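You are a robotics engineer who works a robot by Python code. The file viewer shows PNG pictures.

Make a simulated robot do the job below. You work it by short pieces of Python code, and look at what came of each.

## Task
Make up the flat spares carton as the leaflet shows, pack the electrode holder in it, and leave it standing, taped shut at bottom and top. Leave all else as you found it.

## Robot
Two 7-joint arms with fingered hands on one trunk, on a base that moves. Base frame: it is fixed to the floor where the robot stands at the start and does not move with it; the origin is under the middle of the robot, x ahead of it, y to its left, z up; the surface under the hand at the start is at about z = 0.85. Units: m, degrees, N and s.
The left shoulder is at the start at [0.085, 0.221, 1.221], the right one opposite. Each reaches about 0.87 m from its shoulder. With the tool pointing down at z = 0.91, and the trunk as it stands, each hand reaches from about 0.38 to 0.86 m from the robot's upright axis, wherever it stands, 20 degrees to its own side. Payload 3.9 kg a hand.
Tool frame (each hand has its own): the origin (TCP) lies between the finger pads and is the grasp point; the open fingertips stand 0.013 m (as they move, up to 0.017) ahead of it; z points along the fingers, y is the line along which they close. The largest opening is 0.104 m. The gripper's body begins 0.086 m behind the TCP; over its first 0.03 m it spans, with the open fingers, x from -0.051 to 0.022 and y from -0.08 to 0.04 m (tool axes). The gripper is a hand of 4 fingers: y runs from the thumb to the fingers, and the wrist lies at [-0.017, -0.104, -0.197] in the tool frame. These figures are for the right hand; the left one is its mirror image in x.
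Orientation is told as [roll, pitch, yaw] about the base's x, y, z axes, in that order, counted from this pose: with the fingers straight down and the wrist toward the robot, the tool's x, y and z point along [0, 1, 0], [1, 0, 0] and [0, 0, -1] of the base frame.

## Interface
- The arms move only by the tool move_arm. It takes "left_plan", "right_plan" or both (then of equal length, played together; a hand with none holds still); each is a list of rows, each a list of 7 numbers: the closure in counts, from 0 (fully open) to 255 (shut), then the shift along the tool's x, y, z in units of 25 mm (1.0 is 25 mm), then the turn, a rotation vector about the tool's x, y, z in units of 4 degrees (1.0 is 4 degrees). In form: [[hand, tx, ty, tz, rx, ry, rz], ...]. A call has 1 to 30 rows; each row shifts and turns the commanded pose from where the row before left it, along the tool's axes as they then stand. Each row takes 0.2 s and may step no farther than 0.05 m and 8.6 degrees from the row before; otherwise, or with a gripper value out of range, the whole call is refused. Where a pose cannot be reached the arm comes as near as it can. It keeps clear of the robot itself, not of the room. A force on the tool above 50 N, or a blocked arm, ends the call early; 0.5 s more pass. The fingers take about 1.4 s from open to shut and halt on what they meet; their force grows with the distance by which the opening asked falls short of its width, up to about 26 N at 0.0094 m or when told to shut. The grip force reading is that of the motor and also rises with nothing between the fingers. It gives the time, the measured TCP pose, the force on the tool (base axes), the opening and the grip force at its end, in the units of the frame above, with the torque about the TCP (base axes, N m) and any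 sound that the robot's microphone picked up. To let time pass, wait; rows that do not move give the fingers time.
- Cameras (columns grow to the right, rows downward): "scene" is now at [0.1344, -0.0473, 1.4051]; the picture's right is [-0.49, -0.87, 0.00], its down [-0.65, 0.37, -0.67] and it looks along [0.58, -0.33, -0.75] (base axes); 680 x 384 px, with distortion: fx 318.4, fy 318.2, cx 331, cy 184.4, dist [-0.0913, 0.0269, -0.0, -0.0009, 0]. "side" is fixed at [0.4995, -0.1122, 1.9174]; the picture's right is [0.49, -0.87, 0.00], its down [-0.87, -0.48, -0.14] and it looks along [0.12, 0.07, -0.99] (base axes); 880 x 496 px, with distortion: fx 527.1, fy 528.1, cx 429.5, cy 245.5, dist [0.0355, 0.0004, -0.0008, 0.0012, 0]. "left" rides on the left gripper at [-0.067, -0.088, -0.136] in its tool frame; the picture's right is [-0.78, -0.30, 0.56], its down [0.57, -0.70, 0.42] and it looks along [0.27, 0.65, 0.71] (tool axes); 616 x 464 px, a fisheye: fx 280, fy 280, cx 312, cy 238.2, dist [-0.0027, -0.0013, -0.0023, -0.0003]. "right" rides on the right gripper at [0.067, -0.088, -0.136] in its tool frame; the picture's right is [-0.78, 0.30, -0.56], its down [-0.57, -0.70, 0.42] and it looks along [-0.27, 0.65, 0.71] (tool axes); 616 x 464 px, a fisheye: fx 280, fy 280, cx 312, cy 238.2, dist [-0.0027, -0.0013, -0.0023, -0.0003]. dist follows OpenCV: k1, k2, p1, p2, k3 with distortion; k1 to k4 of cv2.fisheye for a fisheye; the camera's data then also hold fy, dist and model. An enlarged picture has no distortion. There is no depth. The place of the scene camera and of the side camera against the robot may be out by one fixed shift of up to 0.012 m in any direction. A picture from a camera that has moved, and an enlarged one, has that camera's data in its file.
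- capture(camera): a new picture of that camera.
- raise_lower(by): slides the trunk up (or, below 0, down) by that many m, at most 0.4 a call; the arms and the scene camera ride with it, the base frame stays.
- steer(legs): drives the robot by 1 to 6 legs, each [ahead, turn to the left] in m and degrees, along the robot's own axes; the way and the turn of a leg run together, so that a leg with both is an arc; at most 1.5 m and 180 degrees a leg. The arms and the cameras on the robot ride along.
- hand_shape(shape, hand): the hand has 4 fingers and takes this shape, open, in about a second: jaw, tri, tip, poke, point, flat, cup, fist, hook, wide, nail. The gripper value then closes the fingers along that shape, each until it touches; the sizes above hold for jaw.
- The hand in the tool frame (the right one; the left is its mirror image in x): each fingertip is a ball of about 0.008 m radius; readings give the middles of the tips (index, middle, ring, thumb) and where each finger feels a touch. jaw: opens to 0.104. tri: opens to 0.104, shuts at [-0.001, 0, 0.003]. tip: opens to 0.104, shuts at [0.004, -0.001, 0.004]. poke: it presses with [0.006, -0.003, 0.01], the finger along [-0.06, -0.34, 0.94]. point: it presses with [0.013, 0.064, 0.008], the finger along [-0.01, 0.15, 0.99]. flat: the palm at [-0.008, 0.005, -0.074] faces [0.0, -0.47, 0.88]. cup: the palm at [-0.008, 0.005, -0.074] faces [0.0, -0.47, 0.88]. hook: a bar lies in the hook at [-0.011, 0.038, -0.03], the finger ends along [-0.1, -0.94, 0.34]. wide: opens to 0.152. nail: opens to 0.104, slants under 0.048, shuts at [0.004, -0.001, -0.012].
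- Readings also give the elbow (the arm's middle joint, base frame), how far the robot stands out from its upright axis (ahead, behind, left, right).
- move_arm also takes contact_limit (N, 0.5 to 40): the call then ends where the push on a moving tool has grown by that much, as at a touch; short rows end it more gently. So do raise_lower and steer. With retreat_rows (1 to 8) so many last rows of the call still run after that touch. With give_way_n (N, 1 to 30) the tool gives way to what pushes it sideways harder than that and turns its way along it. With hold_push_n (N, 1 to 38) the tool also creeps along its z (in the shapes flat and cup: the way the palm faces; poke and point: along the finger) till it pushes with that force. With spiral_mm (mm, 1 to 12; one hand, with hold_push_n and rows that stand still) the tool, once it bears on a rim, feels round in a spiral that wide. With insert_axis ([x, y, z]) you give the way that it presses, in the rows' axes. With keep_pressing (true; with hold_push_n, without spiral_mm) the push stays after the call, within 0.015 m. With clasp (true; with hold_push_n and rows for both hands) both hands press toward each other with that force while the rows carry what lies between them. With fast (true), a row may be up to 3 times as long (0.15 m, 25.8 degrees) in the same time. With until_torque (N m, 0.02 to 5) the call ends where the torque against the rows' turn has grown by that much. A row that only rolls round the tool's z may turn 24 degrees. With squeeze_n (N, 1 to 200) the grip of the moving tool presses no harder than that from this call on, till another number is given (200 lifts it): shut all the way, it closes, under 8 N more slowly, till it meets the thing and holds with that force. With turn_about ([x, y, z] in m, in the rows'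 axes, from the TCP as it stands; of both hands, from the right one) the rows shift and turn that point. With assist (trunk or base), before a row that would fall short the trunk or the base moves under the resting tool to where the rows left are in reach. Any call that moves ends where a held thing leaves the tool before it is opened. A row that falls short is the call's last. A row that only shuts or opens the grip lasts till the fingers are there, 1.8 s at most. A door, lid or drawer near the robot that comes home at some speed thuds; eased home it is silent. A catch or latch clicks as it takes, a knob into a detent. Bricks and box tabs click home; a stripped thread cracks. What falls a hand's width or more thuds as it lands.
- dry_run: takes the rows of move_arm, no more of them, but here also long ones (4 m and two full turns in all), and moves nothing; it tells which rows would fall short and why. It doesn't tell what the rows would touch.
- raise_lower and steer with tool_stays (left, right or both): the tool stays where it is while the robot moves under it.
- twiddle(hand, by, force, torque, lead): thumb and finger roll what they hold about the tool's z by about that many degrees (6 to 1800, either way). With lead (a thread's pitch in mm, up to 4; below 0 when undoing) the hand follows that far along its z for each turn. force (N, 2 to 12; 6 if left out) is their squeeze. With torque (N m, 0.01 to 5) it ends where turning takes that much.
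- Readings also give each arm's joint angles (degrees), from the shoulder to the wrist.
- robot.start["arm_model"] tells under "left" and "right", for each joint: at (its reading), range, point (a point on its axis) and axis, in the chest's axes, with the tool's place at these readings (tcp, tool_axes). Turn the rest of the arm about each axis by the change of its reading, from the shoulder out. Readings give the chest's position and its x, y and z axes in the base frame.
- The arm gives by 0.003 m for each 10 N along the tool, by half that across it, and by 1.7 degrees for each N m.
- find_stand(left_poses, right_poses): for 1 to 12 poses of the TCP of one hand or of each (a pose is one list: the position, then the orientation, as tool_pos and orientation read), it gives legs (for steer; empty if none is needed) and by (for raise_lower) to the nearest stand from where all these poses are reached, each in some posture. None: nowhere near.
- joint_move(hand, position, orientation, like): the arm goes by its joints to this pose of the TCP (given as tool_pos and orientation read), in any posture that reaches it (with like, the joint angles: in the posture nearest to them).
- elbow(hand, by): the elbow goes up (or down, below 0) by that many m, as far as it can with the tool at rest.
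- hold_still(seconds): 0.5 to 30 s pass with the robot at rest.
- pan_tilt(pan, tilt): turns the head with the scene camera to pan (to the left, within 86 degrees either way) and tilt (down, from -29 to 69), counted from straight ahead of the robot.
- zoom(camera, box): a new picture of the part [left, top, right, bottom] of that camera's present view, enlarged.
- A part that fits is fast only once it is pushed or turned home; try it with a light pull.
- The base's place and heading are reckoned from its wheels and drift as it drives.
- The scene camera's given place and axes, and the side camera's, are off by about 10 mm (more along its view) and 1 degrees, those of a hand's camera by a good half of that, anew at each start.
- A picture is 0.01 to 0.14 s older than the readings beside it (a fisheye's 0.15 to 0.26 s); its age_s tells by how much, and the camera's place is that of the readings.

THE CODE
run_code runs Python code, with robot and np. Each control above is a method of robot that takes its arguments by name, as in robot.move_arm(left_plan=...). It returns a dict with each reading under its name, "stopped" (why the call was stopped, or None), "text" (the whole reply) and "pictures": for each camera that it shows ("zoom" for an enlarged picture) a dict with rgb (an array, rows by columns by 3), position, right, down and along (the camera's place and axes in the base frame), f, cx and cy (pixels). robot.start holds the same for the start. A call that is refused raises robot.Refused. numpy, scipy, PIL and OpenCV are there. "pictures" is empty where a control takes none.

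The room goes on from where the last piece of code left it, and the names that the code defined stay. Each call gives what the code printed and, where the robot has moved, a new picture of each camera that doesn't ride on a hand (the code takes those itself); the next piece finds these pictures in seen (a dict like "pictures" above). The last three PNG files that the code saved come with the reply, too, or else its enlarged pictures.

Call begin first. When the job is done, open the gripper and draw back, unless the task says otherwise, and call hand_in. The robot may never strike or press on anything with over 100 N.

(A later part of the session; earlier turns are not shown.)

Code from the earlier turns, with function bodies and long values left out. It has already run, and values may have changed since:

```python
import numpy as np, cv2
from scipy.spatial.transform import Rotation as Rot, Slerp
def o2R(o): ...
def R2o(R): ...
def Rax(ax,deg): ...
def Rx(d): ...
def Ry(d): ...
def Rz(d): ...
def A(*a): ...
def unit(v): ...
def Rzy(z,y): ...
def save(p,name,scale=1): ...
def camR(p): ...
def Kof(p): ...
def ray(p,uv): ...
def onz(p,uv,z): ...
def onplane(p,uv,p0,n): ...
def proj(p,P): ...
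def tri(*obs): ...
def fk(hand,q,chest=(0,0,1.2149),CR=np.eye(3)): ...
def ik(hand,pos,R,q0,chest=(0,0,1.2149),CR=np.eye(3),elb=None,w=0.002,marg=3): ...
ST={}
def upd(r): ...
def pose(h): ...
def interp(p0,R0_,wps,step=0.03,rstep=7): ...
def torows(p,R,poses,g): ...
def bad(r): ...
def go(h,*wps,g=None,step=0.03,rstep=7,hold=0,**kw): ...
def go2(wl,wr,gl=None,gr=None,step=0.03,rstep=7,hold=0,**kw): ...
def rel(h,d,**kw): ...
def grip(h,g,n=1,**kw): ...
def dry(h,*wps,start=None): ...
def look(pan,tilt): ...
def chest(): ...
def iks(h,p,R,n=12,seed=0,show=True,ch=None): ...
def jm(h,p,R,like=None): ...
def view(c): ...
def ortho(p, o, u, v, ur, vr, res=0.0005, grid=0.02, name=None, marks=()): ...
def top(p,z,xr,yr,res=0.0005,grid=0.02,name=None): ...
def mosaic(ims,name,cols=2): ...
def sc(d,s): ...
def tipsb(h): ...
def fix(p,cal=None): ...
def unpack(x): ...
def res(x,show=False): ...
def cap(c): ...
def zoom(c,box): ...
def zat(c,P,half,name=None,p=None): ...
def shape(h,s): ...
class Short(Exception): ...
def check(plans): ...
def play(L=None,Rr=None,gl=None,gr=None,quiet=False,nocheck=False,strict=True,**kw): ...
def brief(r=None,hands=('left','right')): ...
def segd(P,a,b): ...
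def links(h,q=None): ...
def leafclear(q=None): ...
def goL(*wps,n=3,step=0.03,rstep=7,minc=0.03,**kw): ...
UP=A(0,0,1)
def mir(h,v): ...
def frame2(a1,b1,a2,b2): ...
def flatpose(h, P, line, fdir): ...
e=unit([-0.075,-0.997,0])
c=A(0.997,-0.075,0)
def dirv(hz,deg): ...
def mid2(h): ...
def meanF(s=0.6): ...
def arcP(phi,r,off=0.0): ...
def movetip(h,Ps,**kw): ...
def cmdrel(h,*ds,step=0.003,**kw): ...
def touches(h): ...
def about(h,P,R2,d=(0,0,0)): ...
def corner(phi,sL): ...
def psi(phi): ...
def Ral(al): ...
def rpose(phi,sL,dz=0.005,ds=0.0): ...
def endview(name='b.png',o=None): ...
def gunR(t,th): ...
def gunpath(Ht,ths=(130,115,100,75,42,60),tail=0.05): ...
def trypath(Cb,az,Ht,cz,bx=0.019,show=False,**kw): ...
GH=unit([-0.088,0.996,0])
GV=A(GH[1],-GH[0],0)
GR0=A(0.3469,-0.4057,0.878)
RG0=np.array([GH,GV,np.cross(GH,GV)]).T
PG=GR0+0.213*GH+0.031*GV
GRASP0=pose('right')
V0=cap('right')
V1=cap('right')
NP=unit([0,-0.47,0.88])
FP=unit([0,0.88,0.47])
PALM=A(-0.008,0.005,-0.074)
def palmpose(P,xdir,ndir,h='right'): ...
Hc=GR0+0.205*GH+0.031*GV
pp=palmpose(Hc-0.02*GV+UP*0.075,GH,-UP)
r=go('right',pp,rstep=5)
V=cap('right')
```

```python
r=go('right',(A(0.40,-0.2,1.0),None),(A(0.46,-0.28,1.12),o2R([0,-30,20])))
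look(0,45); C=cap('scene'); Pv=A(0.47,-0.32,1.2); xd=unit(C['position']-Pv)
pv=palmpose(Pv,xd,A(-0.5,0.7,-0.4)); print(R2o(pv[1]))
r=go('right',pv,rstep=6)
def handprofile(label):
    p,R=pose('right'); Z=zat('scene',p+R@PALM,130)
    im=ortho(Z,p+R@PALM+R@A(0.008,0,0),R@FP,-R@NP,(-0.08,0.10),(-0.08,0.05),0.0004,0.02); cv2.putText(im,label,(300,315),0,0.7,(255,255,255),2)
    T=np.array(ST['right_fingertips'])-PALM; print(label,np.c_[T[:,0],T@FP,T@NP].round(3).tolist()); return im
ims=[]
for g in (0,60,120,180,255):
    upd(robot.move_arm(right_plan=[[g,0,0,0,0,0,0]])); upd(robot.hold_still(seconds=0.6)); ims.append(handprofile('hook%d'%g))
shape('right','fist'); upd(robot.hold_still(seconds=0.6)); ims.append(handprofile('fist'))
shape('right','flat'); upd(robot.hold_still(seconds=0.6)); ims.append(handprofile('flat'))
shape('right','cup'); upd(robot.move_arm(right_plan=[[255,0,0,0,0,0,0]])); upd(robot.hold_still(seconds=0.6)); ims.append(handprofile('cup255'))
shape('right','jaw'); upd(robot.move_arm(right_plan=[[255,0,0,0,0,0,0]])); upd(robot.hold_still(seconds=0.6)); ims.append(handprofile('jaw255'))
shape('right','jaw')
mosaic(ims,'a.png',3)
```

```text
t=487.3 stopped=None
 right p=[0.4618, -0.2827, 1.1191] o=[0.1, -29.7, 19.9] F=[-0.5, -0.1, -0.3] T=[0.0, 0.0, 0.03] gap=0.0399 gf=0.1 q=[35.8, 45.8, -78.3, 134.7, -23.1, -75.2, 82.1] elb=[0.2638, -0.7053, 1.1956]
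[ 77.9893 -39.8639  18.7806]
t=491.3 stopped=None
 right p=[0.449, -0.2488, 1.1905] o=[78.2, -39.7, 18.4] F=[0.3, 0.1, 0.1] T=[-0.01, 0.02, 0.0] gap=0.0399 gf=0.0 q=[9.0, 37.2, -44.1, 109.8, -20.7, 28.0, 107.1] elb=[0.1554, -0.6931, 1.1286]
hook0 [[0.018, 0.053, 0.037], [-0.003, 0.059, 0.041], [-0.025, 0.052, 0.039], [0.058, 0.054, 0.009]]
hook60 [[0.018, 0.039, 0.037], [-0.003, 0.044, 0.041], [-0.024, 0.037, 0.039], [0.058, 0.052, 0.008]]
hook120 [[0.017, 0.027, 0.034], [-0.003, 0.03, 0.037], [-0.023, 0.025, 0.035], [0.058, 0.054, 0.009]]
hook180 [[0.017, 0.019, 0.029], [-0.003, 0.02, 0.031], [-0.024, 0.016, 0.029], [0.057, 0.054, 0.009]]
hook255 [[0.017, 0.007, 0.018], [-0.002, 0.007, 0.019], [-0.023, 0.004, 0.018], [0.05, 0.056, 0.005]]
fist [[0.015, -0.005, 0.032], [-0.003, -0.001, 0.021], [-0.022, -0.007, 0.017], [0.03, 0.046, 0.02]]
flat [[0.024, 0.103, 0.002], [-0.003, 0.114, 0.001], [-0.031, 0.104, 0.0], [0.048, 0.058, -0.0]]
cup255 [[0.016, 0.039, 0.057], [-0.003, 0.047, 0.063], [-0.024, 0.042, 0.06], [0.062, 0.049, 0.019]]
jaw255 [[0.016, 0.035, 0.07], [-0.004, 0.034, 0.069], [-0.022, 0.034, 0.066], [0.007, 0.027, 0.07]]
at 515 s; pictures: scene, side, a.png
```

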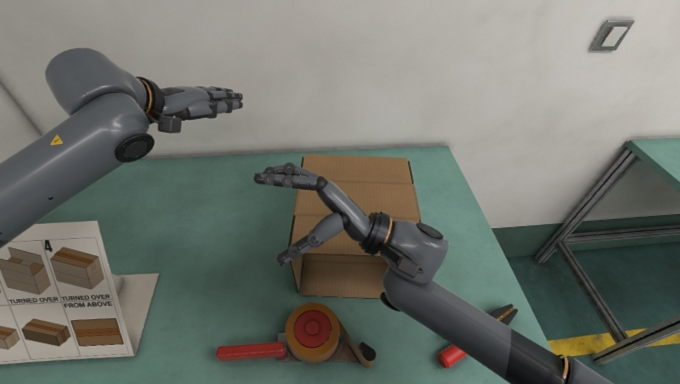

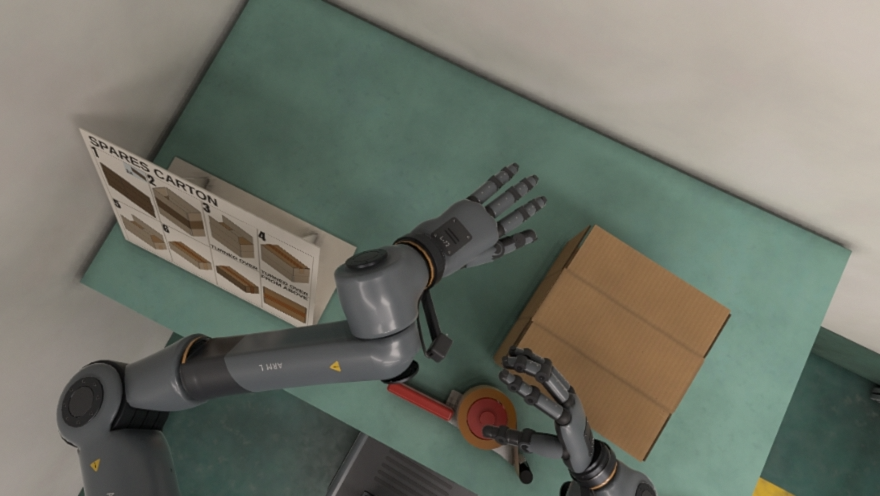

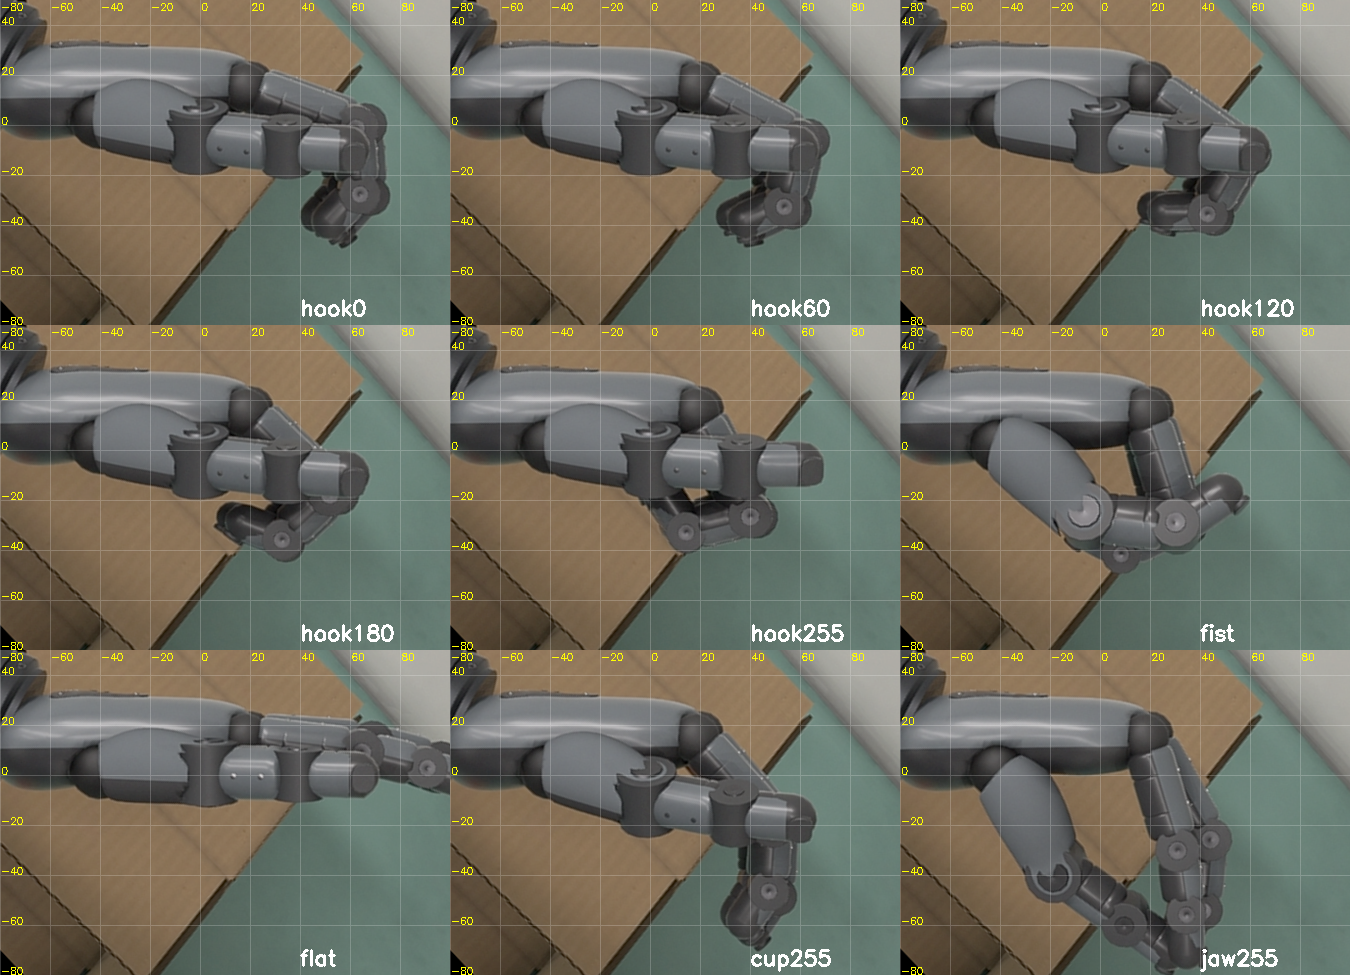

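```python
look(0,52)
r=go('right',(A(0.45,-0.45,1.22),o2R([30,-30,20])),(A(0.55,-0.66,1.18),o2R([20,-20,20])))
shape('right','flat')
Z=zat('side',[0.62,-0.40,1.0],200)
top(Z,1.031,(0.44,0.80),(-0.58,-0.22),0.0005,0.02,'a.png')
TIPF=A(-0.0112,0.1044,-0.0183)
def padpose(h,P,nin,d,ang=22):
    # middle fingertip's centre at P; palm toward nin; fingers along d, slanting ang into the wall
    a=np.radians(ang); f=np.cos(a)*d+np.sin(a)*nin; n=-np.sin(a)*d+np.cos(a)*nin
    R=frame2(FP,NP,f,n); return np.array(P,float)-R@mir(h,TIPF),R
Ct=A(0.618,-0.4014,0.9405)
for dd,cz in ((22,0.9405),(67,1.04),(112,1.04),(112,0.99)):
    d=dirv(c,dd); Cc=A(Ct[0],Ct[1],cz)
    for h,sg in(('left',-1),('right',1)):
        pz=padpose(h,Cc+sg*0.138*e+0.005*d,-sg*e,d); o=iks(h,*pz,n=4,show=False)
        print(dd,cz,h,R2o(pz[1]).round(0),[(round(m),el.round(2)) for m,q,el in o[:1]], leafclear(o[0][1]) if h=='left' and o else '')
```

```text
t=519.5 stopped=None
 right p=[0.5496, -0.6598, 1.1802] o=[19.7, -20.2, 20.4] F=[-0.4, 0.4, -0.5] T=[-0.03, 0.0, 0.02] gap=0.1038 gf=0.2 q=[-20.8, 99.4, -3.8, 103.1, -11.4, 27.8, 112.9] elb=[0.0954, -0.8237, 1.4034]
22 0.9405 left [-88.  22.   2.] [(32, array([ 0.09, -0.05,  1.08]))] [np.float64(0.296), np.float64(0.102), np.float64(0.107), np.float64(0.199)]
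22 0.9405 right [ 88.  22. -11.] [(40, array([ 0.05, -0.63,  1.09]))] 
67 1.04 left [-76.  66.  11.] [(53, array([0.3 , 0.12, 1.34]))] [np.float64(0.234), np.float64(0.129), np.float64(0.16), np.float64(0.251)]
67 1.04 right [ 76.  66. -20.] [(51, array([ 0.19, -0.81,  1.32]))] 
112 1.04 left [ 75.  67. 160.] [(29, array([ 0.39, -0.04,  1.34]))] [np.float64(0.206), np.float64(0.17), np.float64(0.248), np.float64(0.327)]
112 1.04 right [ -75.   67. -168.] [(29, array([ 0.34, -0.7 ,  1.34]))] 
112 0.99 left [ 75.  67. 160.] [(14, array([ 0.38, -0.08,  1.29]))] [np.float64(0.189), np.float64(0.148), np.float64(0.233), np.float64(0.317)]
112 0.99 right [ -75.   67. -168.] [(27, array([ 0.34, -0.68,  1.3 ]))]
at 520 s; pictures: scene, side, a.png
```

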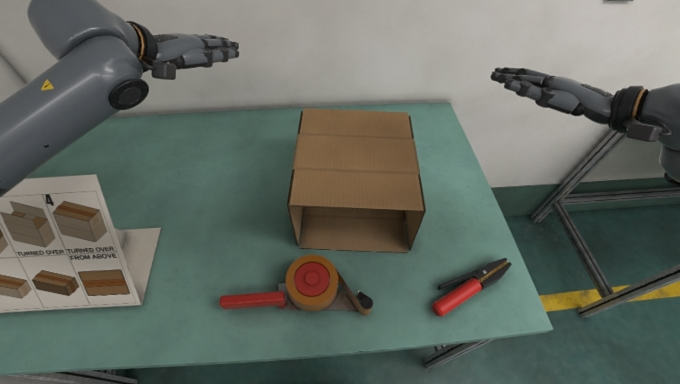

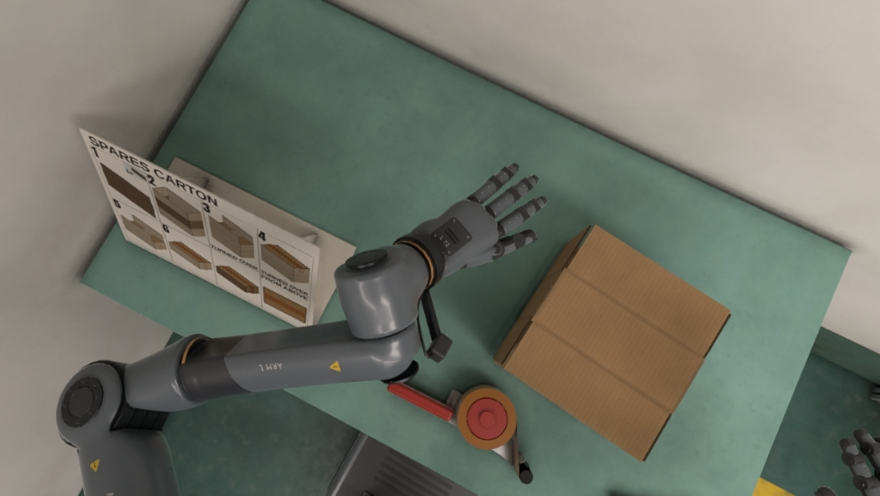

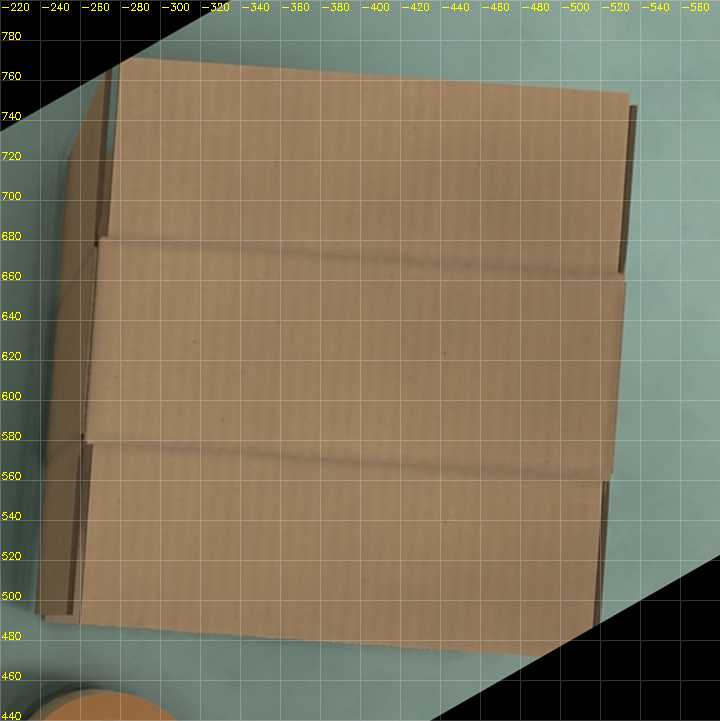

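```python
Ct=A(0.6205,-0.400,0.9405)
def clasp(Cc,ee,d,half,ang=22,sh=0.006):
    return padpose('left',Cc-half*ee+sh*d,ee,d,ang),padpose('right',Cc+half*ee+sh*d,-ee,d,ang)
d0=dirv(c,22)
a1,b1=clasp(Ct+UP*0.12,e,dirv(c,30),0.20); a2,b2=clasp(Ct,e,d0,0.17)
r=goL(a1,a2)
r=go('right',b1,b2)
a3,b3=clasp(Ct,e,d0,0.145)
r=go2([a3],[b3],step=0.01); print(tipsb('left')[1],tipsb('right')[1])
for half in (0.140,0.137,0.134,0.131):
    a3,b3=clasp(Ct,e,d0,half); r=go2([a3],[b3],step=0.003,quiet=True); r=meanF(0.5); print(half,(tipsb('right')[1]-tipsb('left')[1])@e/2)
    if r['left_mean force'][1]>4.5: break
zat('scene',[0.6,-0.40,0.95],170,'a.png')
```

```text
t=527.8 stopped=None
 left p=[0.545, -0.2529, 0.986] o=[-87.5, 21.7, 2.5] F=[0.0, -0.2, 0.3] T=[0.01, 0.03, -0.02] gap=0.0 gf=0.1 q=[-1.8, 25.8, -19.9, 101.0, 86.5, -34.3, 39.1] elb=[0.107, 0.0278, 1.0978]
clear [np.float64(0.275), np.float64(0.068), np.float64(0.075), np.float64(0.166)]
t=531.9 stopped=None
 right p=[0.5264, -0.532, 0.9888] o=[88.0, 21.9, -10.6] F=[-1.1, -0.4, -0.5] T=[0.0, 0.02, 0.0] gap=0.0001 gf=0.0 q=[-1.5, 61.2, -43.5, 92.9, 11.0, 26.9, 138.4] elb=[0.1068, -0.7765, 1.2048]
t=532.8 stopped=None
 left p=[0.5454, -0.2784, 0.9866] o=[-87.4, 21.8, 2.5] F=[0.2, -0.5, -0.1] T=[0.0, 0.01, -0.02] gap=0.0 gf=0.1 q=[-0.9, 24.0, -22.9, 101.4, 81.3, -32.0, 43.2] elb=[0.1123, 0.0186, 1.0947]
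 right p=[0.5273, -0.5088, 0.9867] o=[87.4, 21.9, -10.8] F=[0.5, 0.0, -0.4] T=[0.0, 0.0, -0.02] gap=0.0001 gf=0.1 q=[-1.3, 59.0, -43.7, 94.7, 10.4, 23.0, 137.1] elb=[0.105, -0.7737, 1.1988]
[ 0.6391 -0.2552  0.9382] [ 0.6137 -0.5404  0.9389]
meanF L [0.3, 0.16, 0.01] R [0.57, -0.3, -0.13] touch [None, [0.0102, 0.1048, -0.0116], None, None] [None, [-0.0109, 0.1038, -0.0104], None, None]
0.14 0.14094510436025148
meanF L [-0.07, 2.09, -0.34] R [-0.67, -2.15, 0.24] touch [None, [0.011, 0.1054, -0.0137], None, None] [None, [-0.0112, 0.1057, -0.0142], None, None]
0.137 0.13960272355228198
meanF L [-0.31, 4.1, 0.38] R [-1.24, -4.06, 0.95] touch [None, [0.0117, 0.1046, -0.0137], None, None] [None, [-0.0107, 0.1065, -0.0144], None, None]
0.134 0.13986592651540375
meanF L [-0.37, 8.71, 0.45] R [-0.44, -9.14, 0.89] touch [None, [0.0108, 0.1069, -0.0167], None, None] [[0.0156, 0.0953, -0.0174], [-0.0115, 0.1061, -0.0162], [-0.0394, 0.0959, -0.0169], None]
0.131 0.13914758696059557
at 539 s; pictures: scene, side, a.png
```

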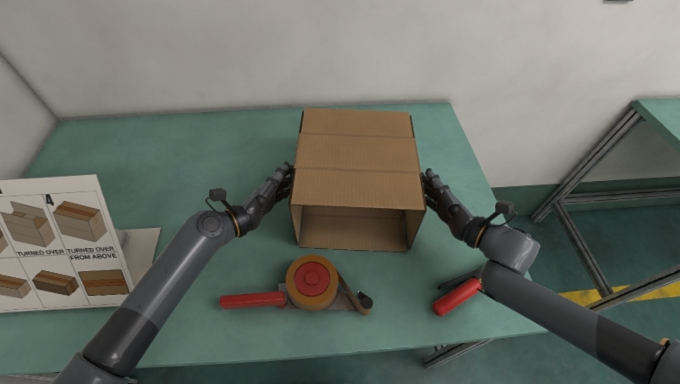

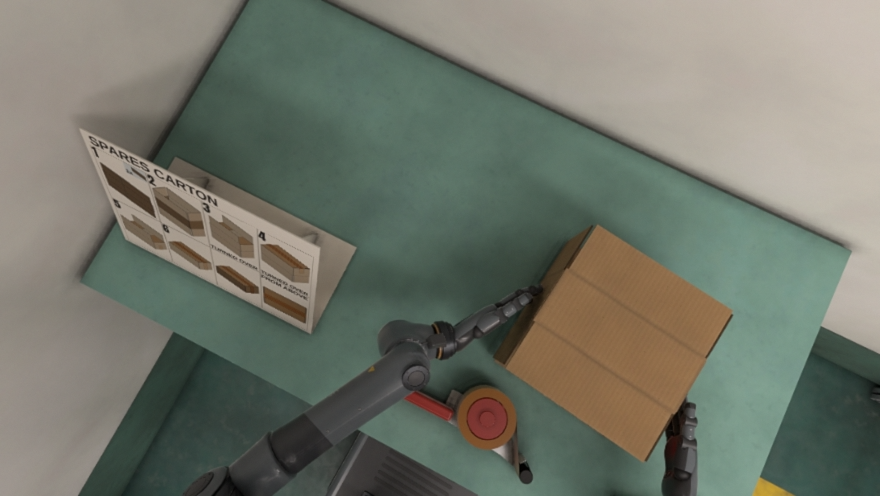

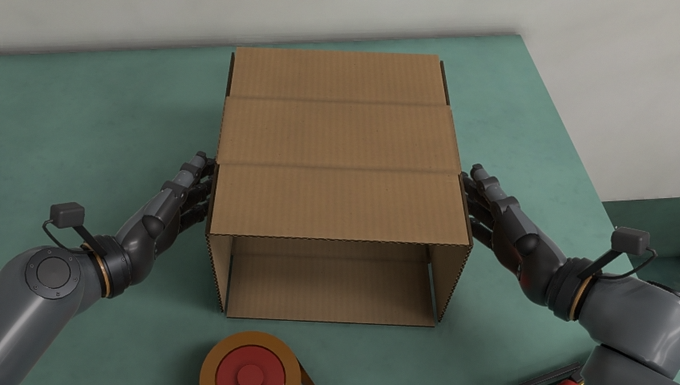

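```python
def carry(C0,steps,step=0.012,rstep=3,**kw):
    # steps: list of (new centre, rotation from now)
    W=interp(C0,np.eye(3),steps,step,rstep); pl,Rl=pose('left'); pr,Rr_=pose('right')
    L=[(C+Q@(pl-C0),Q@Rl) for C,Q in W]; Rr=[(C+Q@(pr-C0),Q@Rr_) for C,Q in W]
    return play(L,Rr,**kw)
C1_=Ct+UP*0.10
r=carry(Ct,[(C1_,np.eye(3))]); meanF()
r=carry(C1_,[(C1_,Rax(-e,45))]); meanF(); print(leafclear())
zat('scene',[0.6,-0.40,1.04],190,'a.png')
r=carry(C1_,[(C1_,Rax(-e,45))]); meanF(); print(leafclear())
```

```text
t=541.1 stopped=None
 left p=[0.5456, -0.2888, 1.0856] o=[-87.0, 21.6, 3.3] F=[0.4, 10.6, -0.5] T=[0.48, 0.0, 0.97] gap=0.0002 gf=0.1 q=[-1.7, 24.9, -22.0, 117.1, 60.9, -36.9, 68.0] elb=[0.1065, 0.0247, 1.0965]
 right p=[0.5289, -0.5008, 1.0859] o=[86.4, 22.1, -12.2] F=[-0.9, -10.3, -0.4] T=[-0.48, 0.05, -0.9] gap=0.0001 gf=0.0 q=[-5.7, 69.7, -34.7, 113.1, 13.1, 11.9, 142.4] elb=[0.0945, -0.7998, 1.2468]
  | left_touch: [-, [0.0107, 0.1046, -0.0147], -, -]
  | right_touch: [-, [-0.0115, 0.1036, -0.0139], -, -]
meanF L [0.77, 9.89, -0.57] R [-0.72, -10.13, -0.73] touch [None, [0.0105, 0.1047, -0.0145], None, None] [None, [-0.0108, 0.1047, -0.0139], None, None]
Traceback (most recent call last):
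  File "code68", line 9, in <module>
    r=carry(C1_,[(C1_,Rax(-e,45))]); meanF(); print(leafclear())
  File "code68", line 6, in carry
    return play(L,Rr,**kw)
  File "code34", line 19, in play
    if not nocheck: check(PP)
                    ~~~~~^^^^
  File "code34", line 11, in check
    if 'every row is in reach' not in r['text']: raise Short(r['text'].split('\n')[0])
                                                 ^^^^^^^^^^^^^^^^^^^^^^^^^^^^^^^^^^^^^
Short: right hand would fall short: row 13, 14, 15 (row 13: joint 3, 7 at its end (1 is at the shoulder); short by 0.006 m and 3.0 degrees; another posture of the arm reaches the last pose; with assist the robot looks for a place from which the rows are in reach)
at 542 s; pictures: scene, side
```

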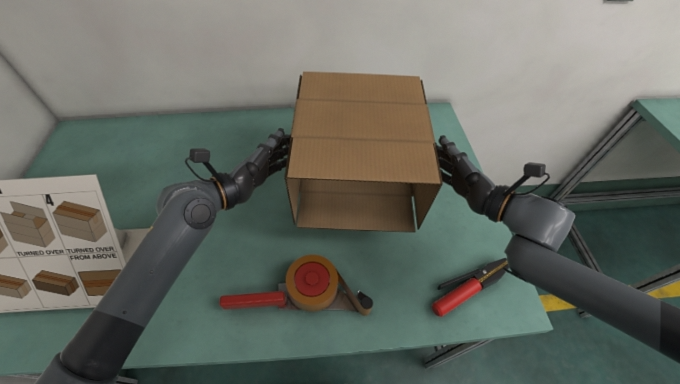

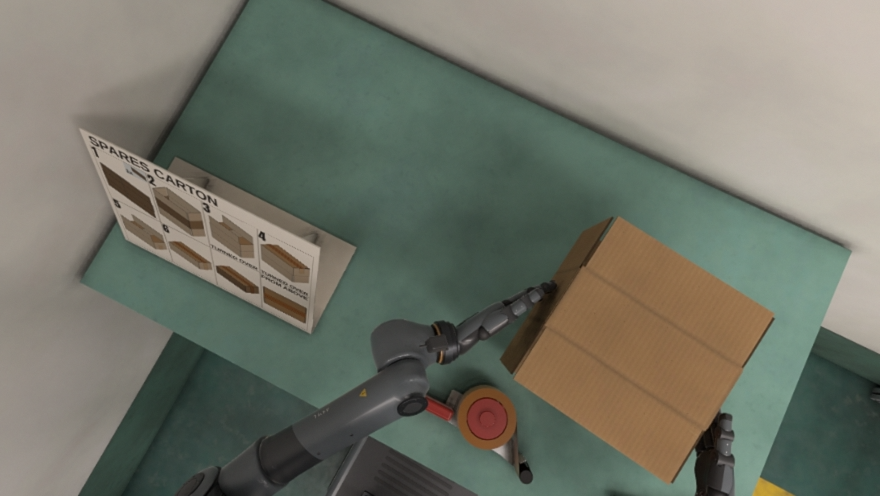

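```python
r=carry(C1_,[(Ct+UP*0.003,np.eye(3))],quiet=True)
r=upd(robot.elbow(hand='right',by=-0.11)); brief(r); meanF()
def drycarry(C0,steps):
    W=interp(C0,np.eye(3),steps,0.03,6); pl,Rl=pose('left'); pr,Rr_=pose('right')
    try: check({'left':[(C+Q@(pl-C0),Q@Rl) for C,Q in W],'right':[(C+Q@(pr-C0),Q@Rr_) for C,Q in W]}); print('ok',len(W))
    except Short as ex: print(len(W),ex)
drycarry(Ct,[(C1_,np.eye(3)),(C1_,Rax(-e,90)),(Ct+UP*0.05,Rax(-e,90))])
drycarry(Ct,[(Ct+UP*0.04,Rax(-e,15)),(Ct+UP*0.09,Rax(-e,50)),(Ct+UP*0.085,Rax(-e,90)),(Ct+UP*0.05,Rax(-e,90))])
```

```text
t=545.5 stopped=None
 left p=[0.5462, -0.2883, 0.9894] o=[-87.0, 21.7, 3.5] F=[1.3, 11.0, -0.3] T=[0.49, 0.06, 0.98] gap=0.0002 gf=0.0 q=[-0.9, 23.7, -24.6, 102.6, 76.9, -30.0, 47.0] elb=[0.1089, 0.0128, 1.0903]
 right p=[0.5298, -0.4981, 0.9876] o=[86.6, 22.0, -12.5] F=[-1.7, -10.7, -1.4] T=[-0.5, 0.09, -0.97] gap=0.0962 gf=0.0 q=[-9.2, 41.6, -23.4, 87.3, -37.8, 28.7, 170.5] elb=[0.0712, -0.7182, 1.14]
  | left_touch: [-, [0.0106, 0.1065, -0.0148], -, -]
  | right_touch: [-, [-0.0104, 0.1052, -0.0141], -, -]
  | right hand out of reach, approached as far as the arm can: row 1
meanF L [1.15, 10.98, -0.51] R [-0.92, -11.16, -0.5] touch [None, [0.0109, 0.1046, -0.0134], None, None] [None, [-0.0113, 0.1063, -0.0151], None, None]
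21 left hand would fall short: row 21 (row 21: the arm is stretched; short by 0.011 m and 0.0 degrees; the last pose is in reach with the trunk moved by -0.05 m; with assist the robot looks for a place from which the rows are in reach)
18 left hand would fall short: row 18 (row 18: the arm is stretched; short by 0.007 m and 0.0 degrees; the last pose is in reach with the trunk moved by -0.05 m; with assist the robot looks for a place from which the rows are in reach)
at 546 s; pictures: scene, side
```

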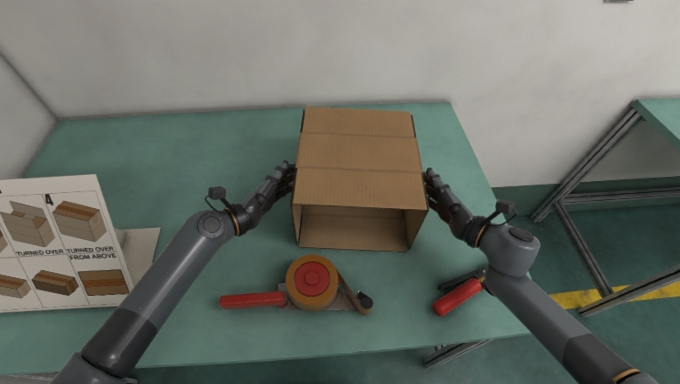

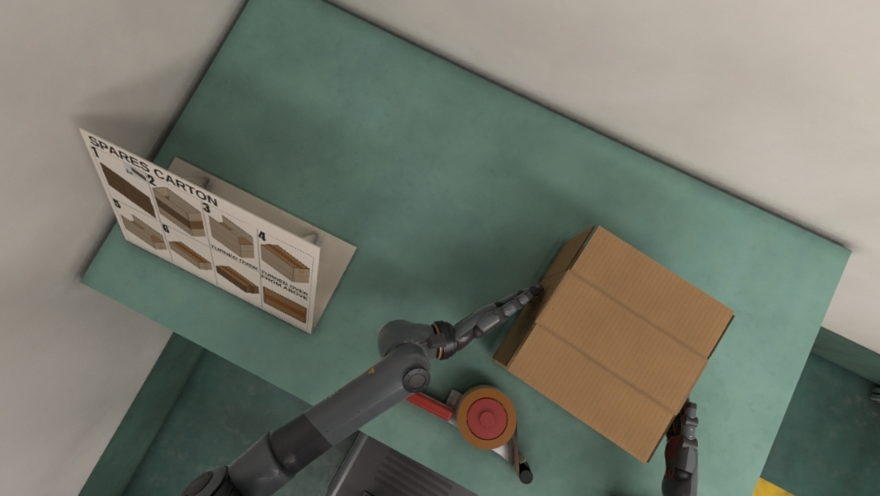

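```python
a2,b2=clasp(Ct,e,d0,0.165)
r=go2([a2],[b2],step=0.005,quiet=True)
r=go('right',(b2[0]+A(0,-0.06,0.03),None),(b2[0]+A(0,-0.17,0.17),o2R([70,10,0])))
p,R=pose('right'); Rn=o2R([30,10,10]); o=iks('right',p,Rn,n=8)
qq=[x[1] for x in o if x[1][5]<0][0]
r=jm('right',p,Rn,qq)
r=go('right',(b2[0]+A(0,-0.05,0.1),o2R([65,25,-5])),b2)
```

```text
t=550.3 stopped=None
 right p=[0.5255, -0.6998, 1.154] o=[70.1, 10.1, 0.2] F=[-0.3, -0.1, 0.4] T=[0.05, 0.01, 0.0] gap=0.0962 gf=0.0 q=[-3.8, 84.5, -22.6, 81.1, -11.3, 56.7, 157.7] elb=[0.1063, -0.8233, 1.3223]
  marg 28 [  5.  57.  16. 105.  86. -87.  15.] elb [ 0.14 -0.78  1.22]
  marg 21 [  9.  49.  19. 105.  79. -94.  14.] elb [ 0.16 -0.76  1.19]
  marg 17 [ 10.  45.  21. 105.  75. -98.  13.] elb [ 0.17 -0.74  1.17]
  marg 15 [ 25. 102. -47.  89. -36.  51. 157.] elb [ 0.14 -0.82  1.42]
  marg 8 [  15.   35.   26.  105.   66. -107.   10.] elb [ 0.19 -0.71  1.15]
t=553.9 stopped=None
 right p=[0.5267, -0.6995, 1.1532] o=[30.0, 10.1, 10.0] F=[-0.6, -0.2, -0.2] T=[-0.01, 0.01, -0.02] gap=0.0962 gf=0.1 q=[5.5, 57.2, 15.7, 105.0, 85.8, -87.0, 14.8] elb=[0.1413, -0.7817, 1.216]
t=556.6 stopped=None
 right p=[0.5274, -0.5278, 0.9851] o=[87.8, 21.7, -10.6] F=[0.0, -0.1, -0.4] T=[0.0, -0.01, 0.0] gap=0.0962 gf=0.0 q=[-11.7, 17.7, 8.6, 101.1, 89.7, -54.8, 29.8] elb=[0.0523, -0.6259, 1.089]
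at 557 s; pictures: scene, side
```

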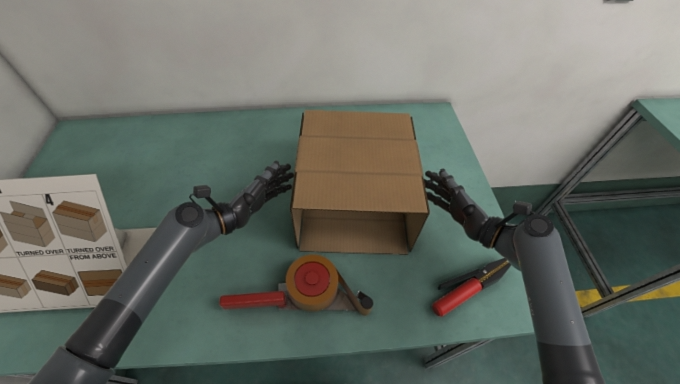

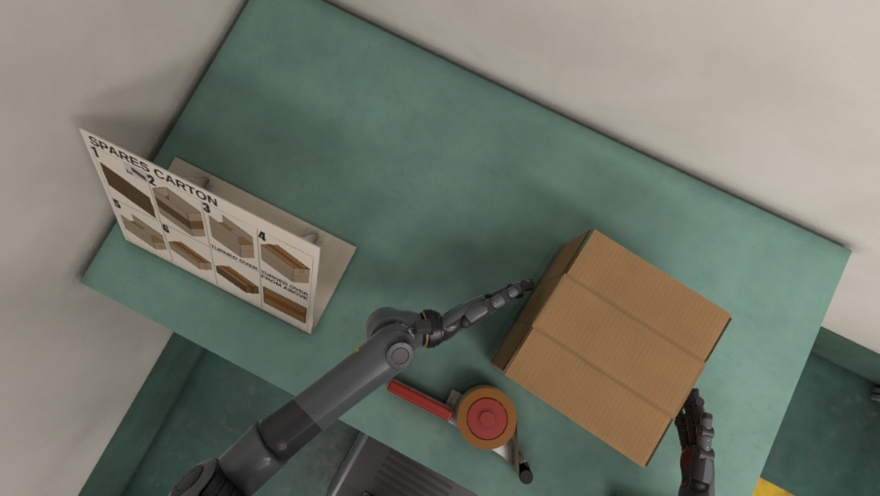

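```python
Ct=A(0.615,-0.402,0.9405)
a3,b3=clasp(Ct,e,d0,0.146); r=go2([a3],[b3],step=0.01,quiet=True)
for half in (0.140,0.137,0.135,0.133,0.132):
    a3,b3=clasp(Ct,e,d0,half); r=go2([a3],[b3],step=0.003,quiet=True); r=meanF(0.5)
    if r['left_mean force'][1]>6.5: break
Cf=A(0.597,-0.39,1.04)
Q=Rz(4.3)@Rax(-e,90)
drycarry(Ct,[(Ct+UP*0.10,np.eye(3)),(Cf,Q),(Cf-UP*0.055,Q)])
r=carry(Ct,[(Ct+UP*0.10,np.eye(3))],quiet=True)
Qh=Rot.from_rotvec(Rot.from_matrix(Q).as_rotvec()/2).as_matrix(); Cm=(Ct+UP*0.10+Cf)/2
r=carry(Ct+UP*0.10,[(Cm,Qh)]); meanF(); zat('scene',[0.6,-0.40,1.04],190,'a.png')
r=carry(Cm,[(Cf,Qh)]); meanF(); print(leafclear())
save(cap('left'),'b.png'); save(cap('right'),'c.png')
```

```text
meanF L [0.23, -0.06, -0.14] R [0.2, -0.14, -0.23] touch None None
meanF L [0.3, 2.0, -0.27] R [-0.6, -1.68, 0.08] touch [None, [0.0104, 0.1063, -0.0145], None, None] [None, [-0.0119, 0.1063, -0.0132], None, None]
meanF L [0.51, 3.52, -0.34] R [-0.71, -3.46, 0.42] touch [None, [0.011, 0.1063, -0.0135], None, None] [[0.017, 0.0961, -0.0198], None, [-0.0389, 0.0974, -0.0178], None]
meanF L [0.51, 4.93, -0.45] R [-0.72, -5.35, 0.51] touch [None, [0.0118, 0.1056, -0.0154], None, None] [[0.0158, 0.0933, -0.0176], [-0.0112, 0.1073, -0.015], [-0.0393, 0.0953, -0.0172], None]
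meanF L [0.34, 9.24, -0.48] R [0.03, -9.96, 0.3] touch [[-0.0168, 0.0948, -0.0179], [0.0109, 0.107, -0.0162], None, None] [[0.0167, 0.0944, -0.0171], [-0.0107, 0.1057, -0.0154], [-0.0392, 0.0964, -0.0165], None]
ok 22
t=570.6 stopped=None
 left p=[0.5809, -0.2874, 1.1301] o=[-72.8, 66.1, 14.9] F=[0.7, 10.8, -0.1] T=[1.06, 0.0, 0.35] gap=0.0 gf=0.1 q=[20.6, 27.7, -18.5, 111.6, 65.8, -76.4, 116.1] elb=[0.218, 0.0294, 1.1298]
 right p=[0.5744, -0.4981, 1.1341] o=[69.4, 65.4, -22.6] F=[-0.3, -11.8, -1.1] T=[-1.03, 0.05, -0.28] gap=0.0959 gf=0.2 q=[10.5, 36.1, 1.8, 112.3, 76.9, -84.5, 105.2] elb=[0.1724, -0.6991, 1.1439]
  | left_touch: [-, [0.0106, 0.1048, -0.0138], -, -]
  | right_touch: [-, [-0.0115, 0.105, -0.0141], -, -]
meanF L [0.78, 10.45, -0.67] R [-0.04, -10.37, -0.97] touch [None, [0.0106, 0.1053, -0.0147], None, None] [None, [-0.0106, 0.1053, -0.0137], None, None]
t=575.1 stopped=None
 left p=[0.6408, -0.2829, 1.1249] o=[74.5, 66.5, 159.7] F=[0.7, 10.3, -0.8] T=[0.93, -0.05, -0.48] gap=0.0 gf=0.1 q=[49.7, 21.7, -17.9, 66.0, 87.3, -102.6, 131.9] elb=[0.3429, -0.0284, 1.217]
 right p=[0.6408, -0.4927, 1.1237] o=[-74.0, 66.7, -158.9] F=[0.4, -10.7, -0.6] T=[-0.9, -0.05, 0.48] gap=0.0959 gf=0.2 q=[49.7, 38.6, -20.6, 58.6, 99.0, -108.0, 118.9] elb=[0.3289, -0.6664, 1.2521]
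  | left_touch: [-, [0.0111, 0.1049, -0.0141], -, -]
  | right_touch: [-, [-0.0112, 0.1055, -0.0141], -, -]
meanF L [0.28, 10.01, -0.31] R [0.03, -9.8, -0.4] touch [[-0.0176, 0.0959, -0.0189], [0.0116, 0.1064, -0.0155], None, None] [None, [-0.0109, 0.1045, -0.0138], None, None]
[np.float64(0.149), np.float64(0.112), np.float64(0.221), np.float64(0.298)]
at 576 s; pictures: scene, side, a.png, b.png, c.png
```

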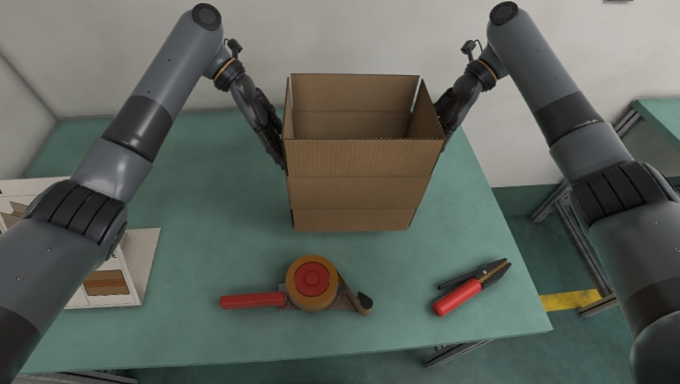

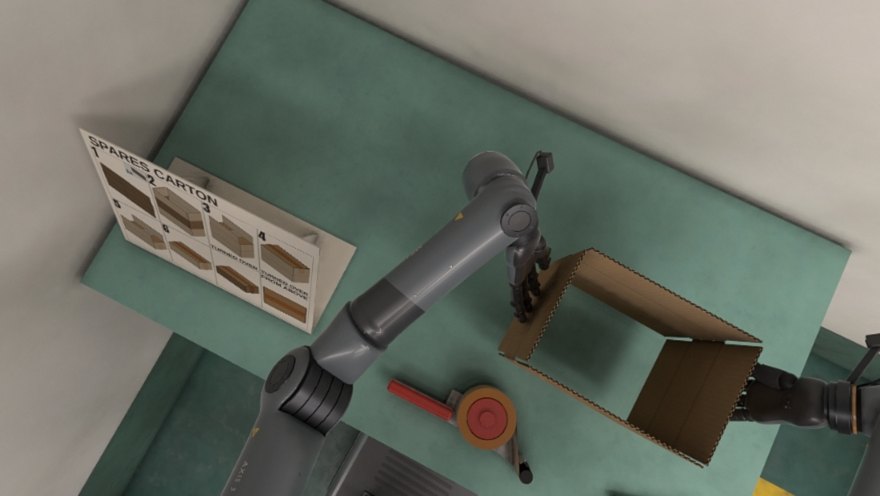

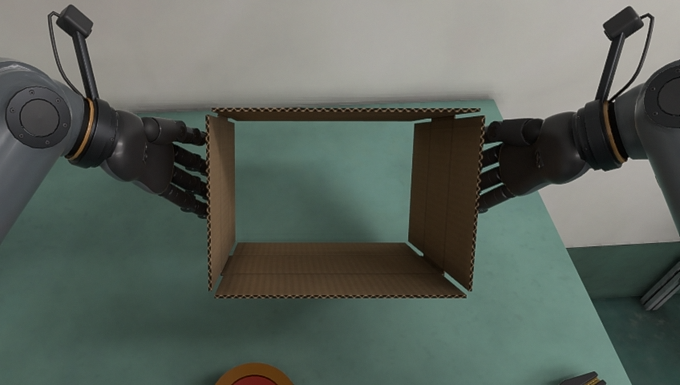

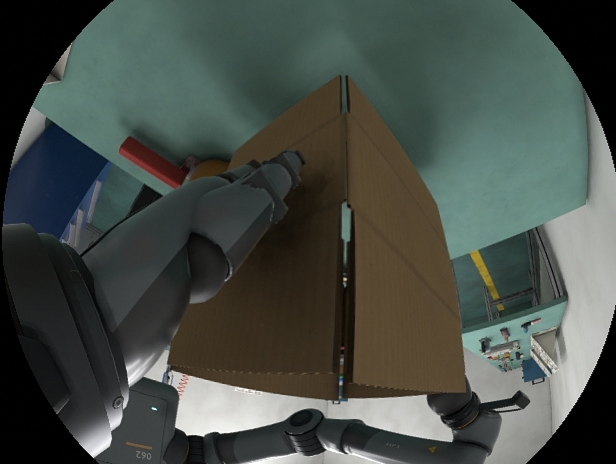

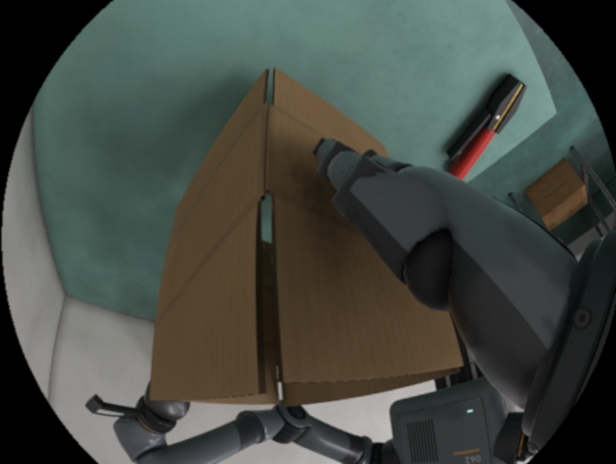

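```python
r=carry(Cf,[(Cf-UP*0.038,np.eye(3))],step=0.008,quiet=True)
r=carry(Cf,[(Cf-UP*0.022,np.eye(3))],step=0.002,contact_limit=2.5); meanF()
print(tipsb('left')[1],tipsb('right')[1])
pl,Rl=pose('left'); pr,Rr_=pose('right')
r=go2([(pl+A(0,0.012,0),Rl),(pl+A(-0.02,0.05,0.0),Rl)],[(pr-A(0,0.012,0),Rr_),(pr-A(0.02,0.05,0),Rr_)],step=0.004,quiet=True)
meanF(1)
Z=zat('side',[0.6,-0.39,1.08],200)
top(Z,1.1325,(0.46,0.74),(-0.57,-0.21),0.0005,0.02,'a.png')
Z=zat('scene',[0.6,-0.39,1.02],170,'b.png')
top(Z,1.1325,(0.46,0.74),(-0.57,-0.21),0.0005,0.02,'c.png')
```

```text
t=579.6 stopped=stopped in row 7 (right hand): the force on the tool changed by as much as was asked; the commanded pose now lies on the row's line, as far along as the tool got
 left p=[0.6411, -0.2813, 1.0754] o=[70.8, 66.0, 155.6] F=[-0.4, 5.7, -0.9] T=[0.55, -0.03, -0.34] gap=0.096 gf=0.1 q=[49.5, 20.0, -20.4, 59.5, 84.4, -100.1, 125.6] elb=[0.3399, -0.0373, 1.2134]
 right p=[0.6417, -0.4952, 1.0749] o=[-70.4, 66.0, -155.3] F=[0.1, -6.6, -0.6] T=[-0.52, -0.02, 0.3] gap=0.0 gf=0.0 q=[50.5, 35.4, -23.5, 50.7, 94.8, -105.8, 112.0] elb=[0.336, -0.6499, 1.2456]
  | left_touch: [-, [0.0102, 0.0994, -0.0087], -, -]
  | right_touch: [-, [-0.0103, 0.1007, -0.0086], -, -]
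meanF L [-0.12, 5.61, -0.51] R [0.2, -5.57, -0.87] touch [None, [0.0114, 0.1027, -0.0123], None, None] [None, [-0.011, 0.1016, -0.0098], None, None]
[ 0.5956 -0.2484  0.9871] [ 0.5951 -0.528   0.988 ]
meanF L [0.12, -0.13, -0.01] R [0.19, 0.09, 0.34] touch None None
at 585 s; pictures: scene, side, a.png, b.png, c.png
```

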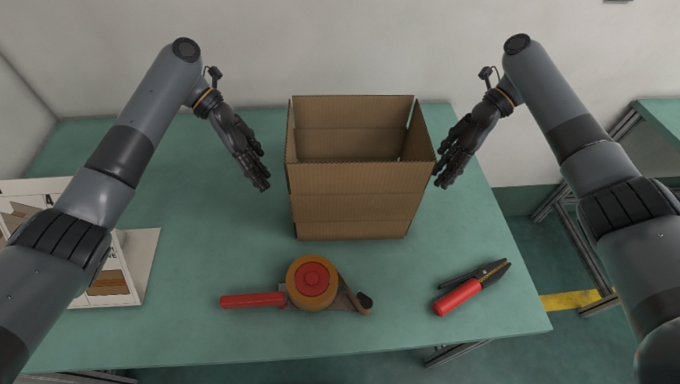

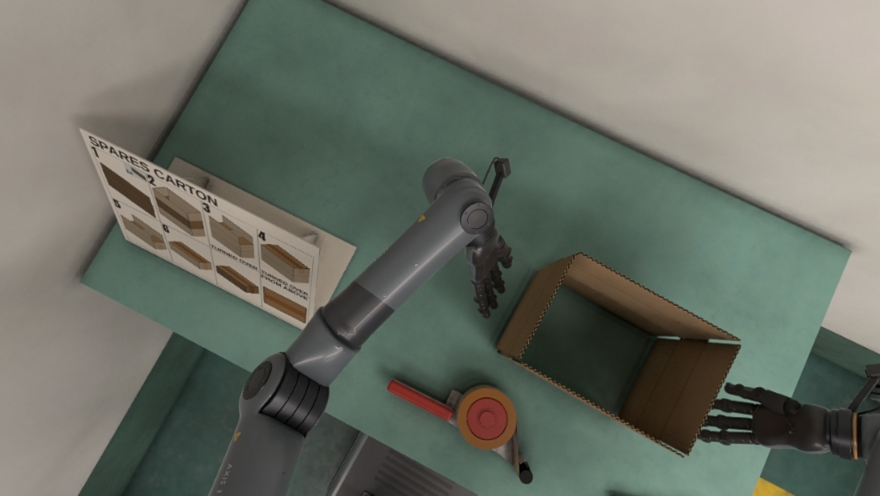

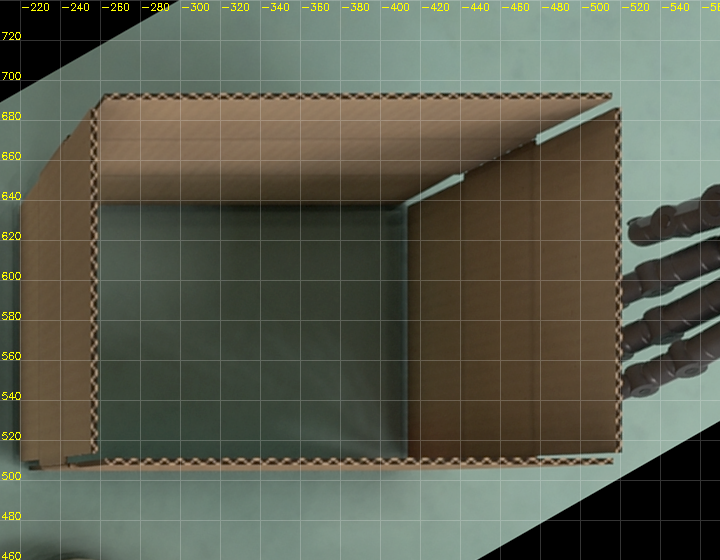

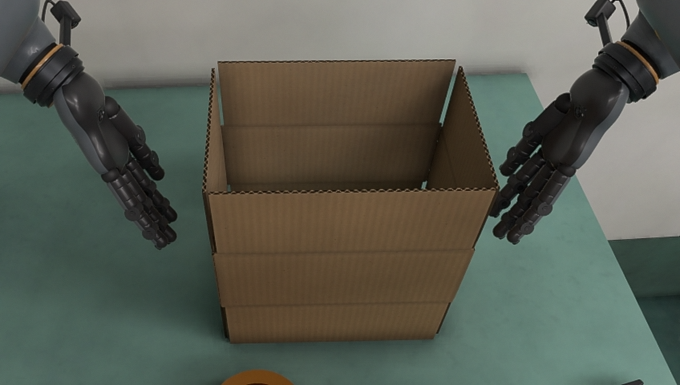

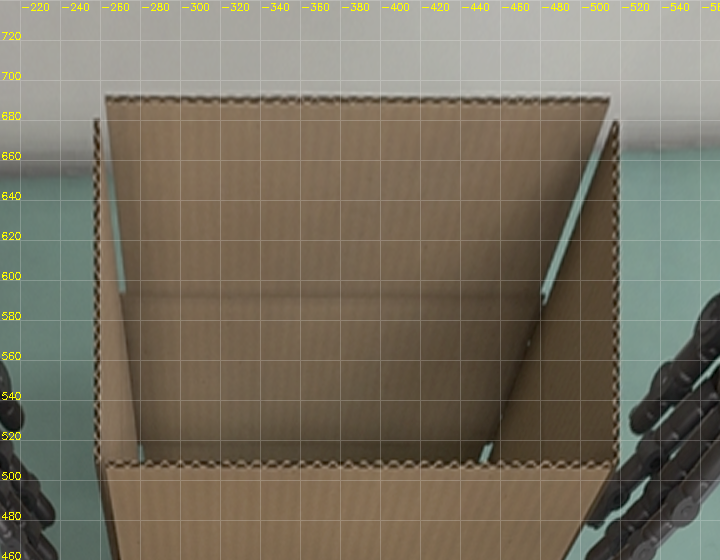

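```python
X_=A(1,0,0); Y_=A(0,1,0)
BC=A(0.600,-0.3885,0); HL=0.131; HW=0.091; ZS=1.039; ZL=1.0425
def flapP(hinge,inw,ang,r,off):
    a=np.radians(ang); return hinge+r*(np.sin(a)*inw+np.cos(a)*UP)+off*(-np.cos(a)*inw+np.sin(a)*UP)
hL=BC+HL*Y_+UP*ZS; hR=BC-HL*Y_+UP*ZS
def shortposes(ang,r=0.066,off=0.010,al=56):
    return flatpose('left',flapP(hL,-Y_,ang,r,off),X_,dirv(-Y_,al)),flatpose('right',flapP(hR,Y_,ang,r,off),X_,dirv(Y_,al))
pl,Rl=pose('left'); pr,Rr_=pose('right')
a,b=shortposes(0,off=0.04)
r=upd(robot.raise_lower(by=0.06))
r=go2([(pl+A(-0.01,0.03,0.07),Rl),(a[0]+A(0,0.03,0.01),a[1]),a],[(pr+A(-0.01,-0.03,0.07),Rr_),(b[0]+A(0,-0.03,0.01),b[1]),b])
print(leafclear(),mid2('left'),mid2('right'))
```

```text
Traceback (most recent call last):
  File "code73", line 12, in <module>
    r=go2([(pl+A(-0.01,0.03,0.07),Rl),(a[0]+A(0,0.03,0.01),a[1]),a],[(pr+A(-0.01,-0.03,0.07),Rr_),(b[0]+A(0,-0.03,0.01),b[1]),b])
  File "code34", line 19, in play
    if not nocheck: check(PP)
                    ~~~~~^^^^
  File "code34", line 11, in check
    if 'every row is in reach' not in r['text']: raise Short(r['text'].split('\n')[0])
                                                 ^^^^^^^^^^^^^^^^^^^^^^^^^^^^^^^^^^^^^
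Short: left hand would fall short: row 15, 16, 17, 18, 19, 20, 21, 22, 23, 24, 25, 26, 27, 28 (row 15: joint 5, 7 at its end (1 is at the shoulder); short by 0.004 m and 7.0 degrees; another posture of the arm reaches the last pose; with assist the robot looks for a place from which the rows are in reach)
at 586 s; pictures: scene, side
```

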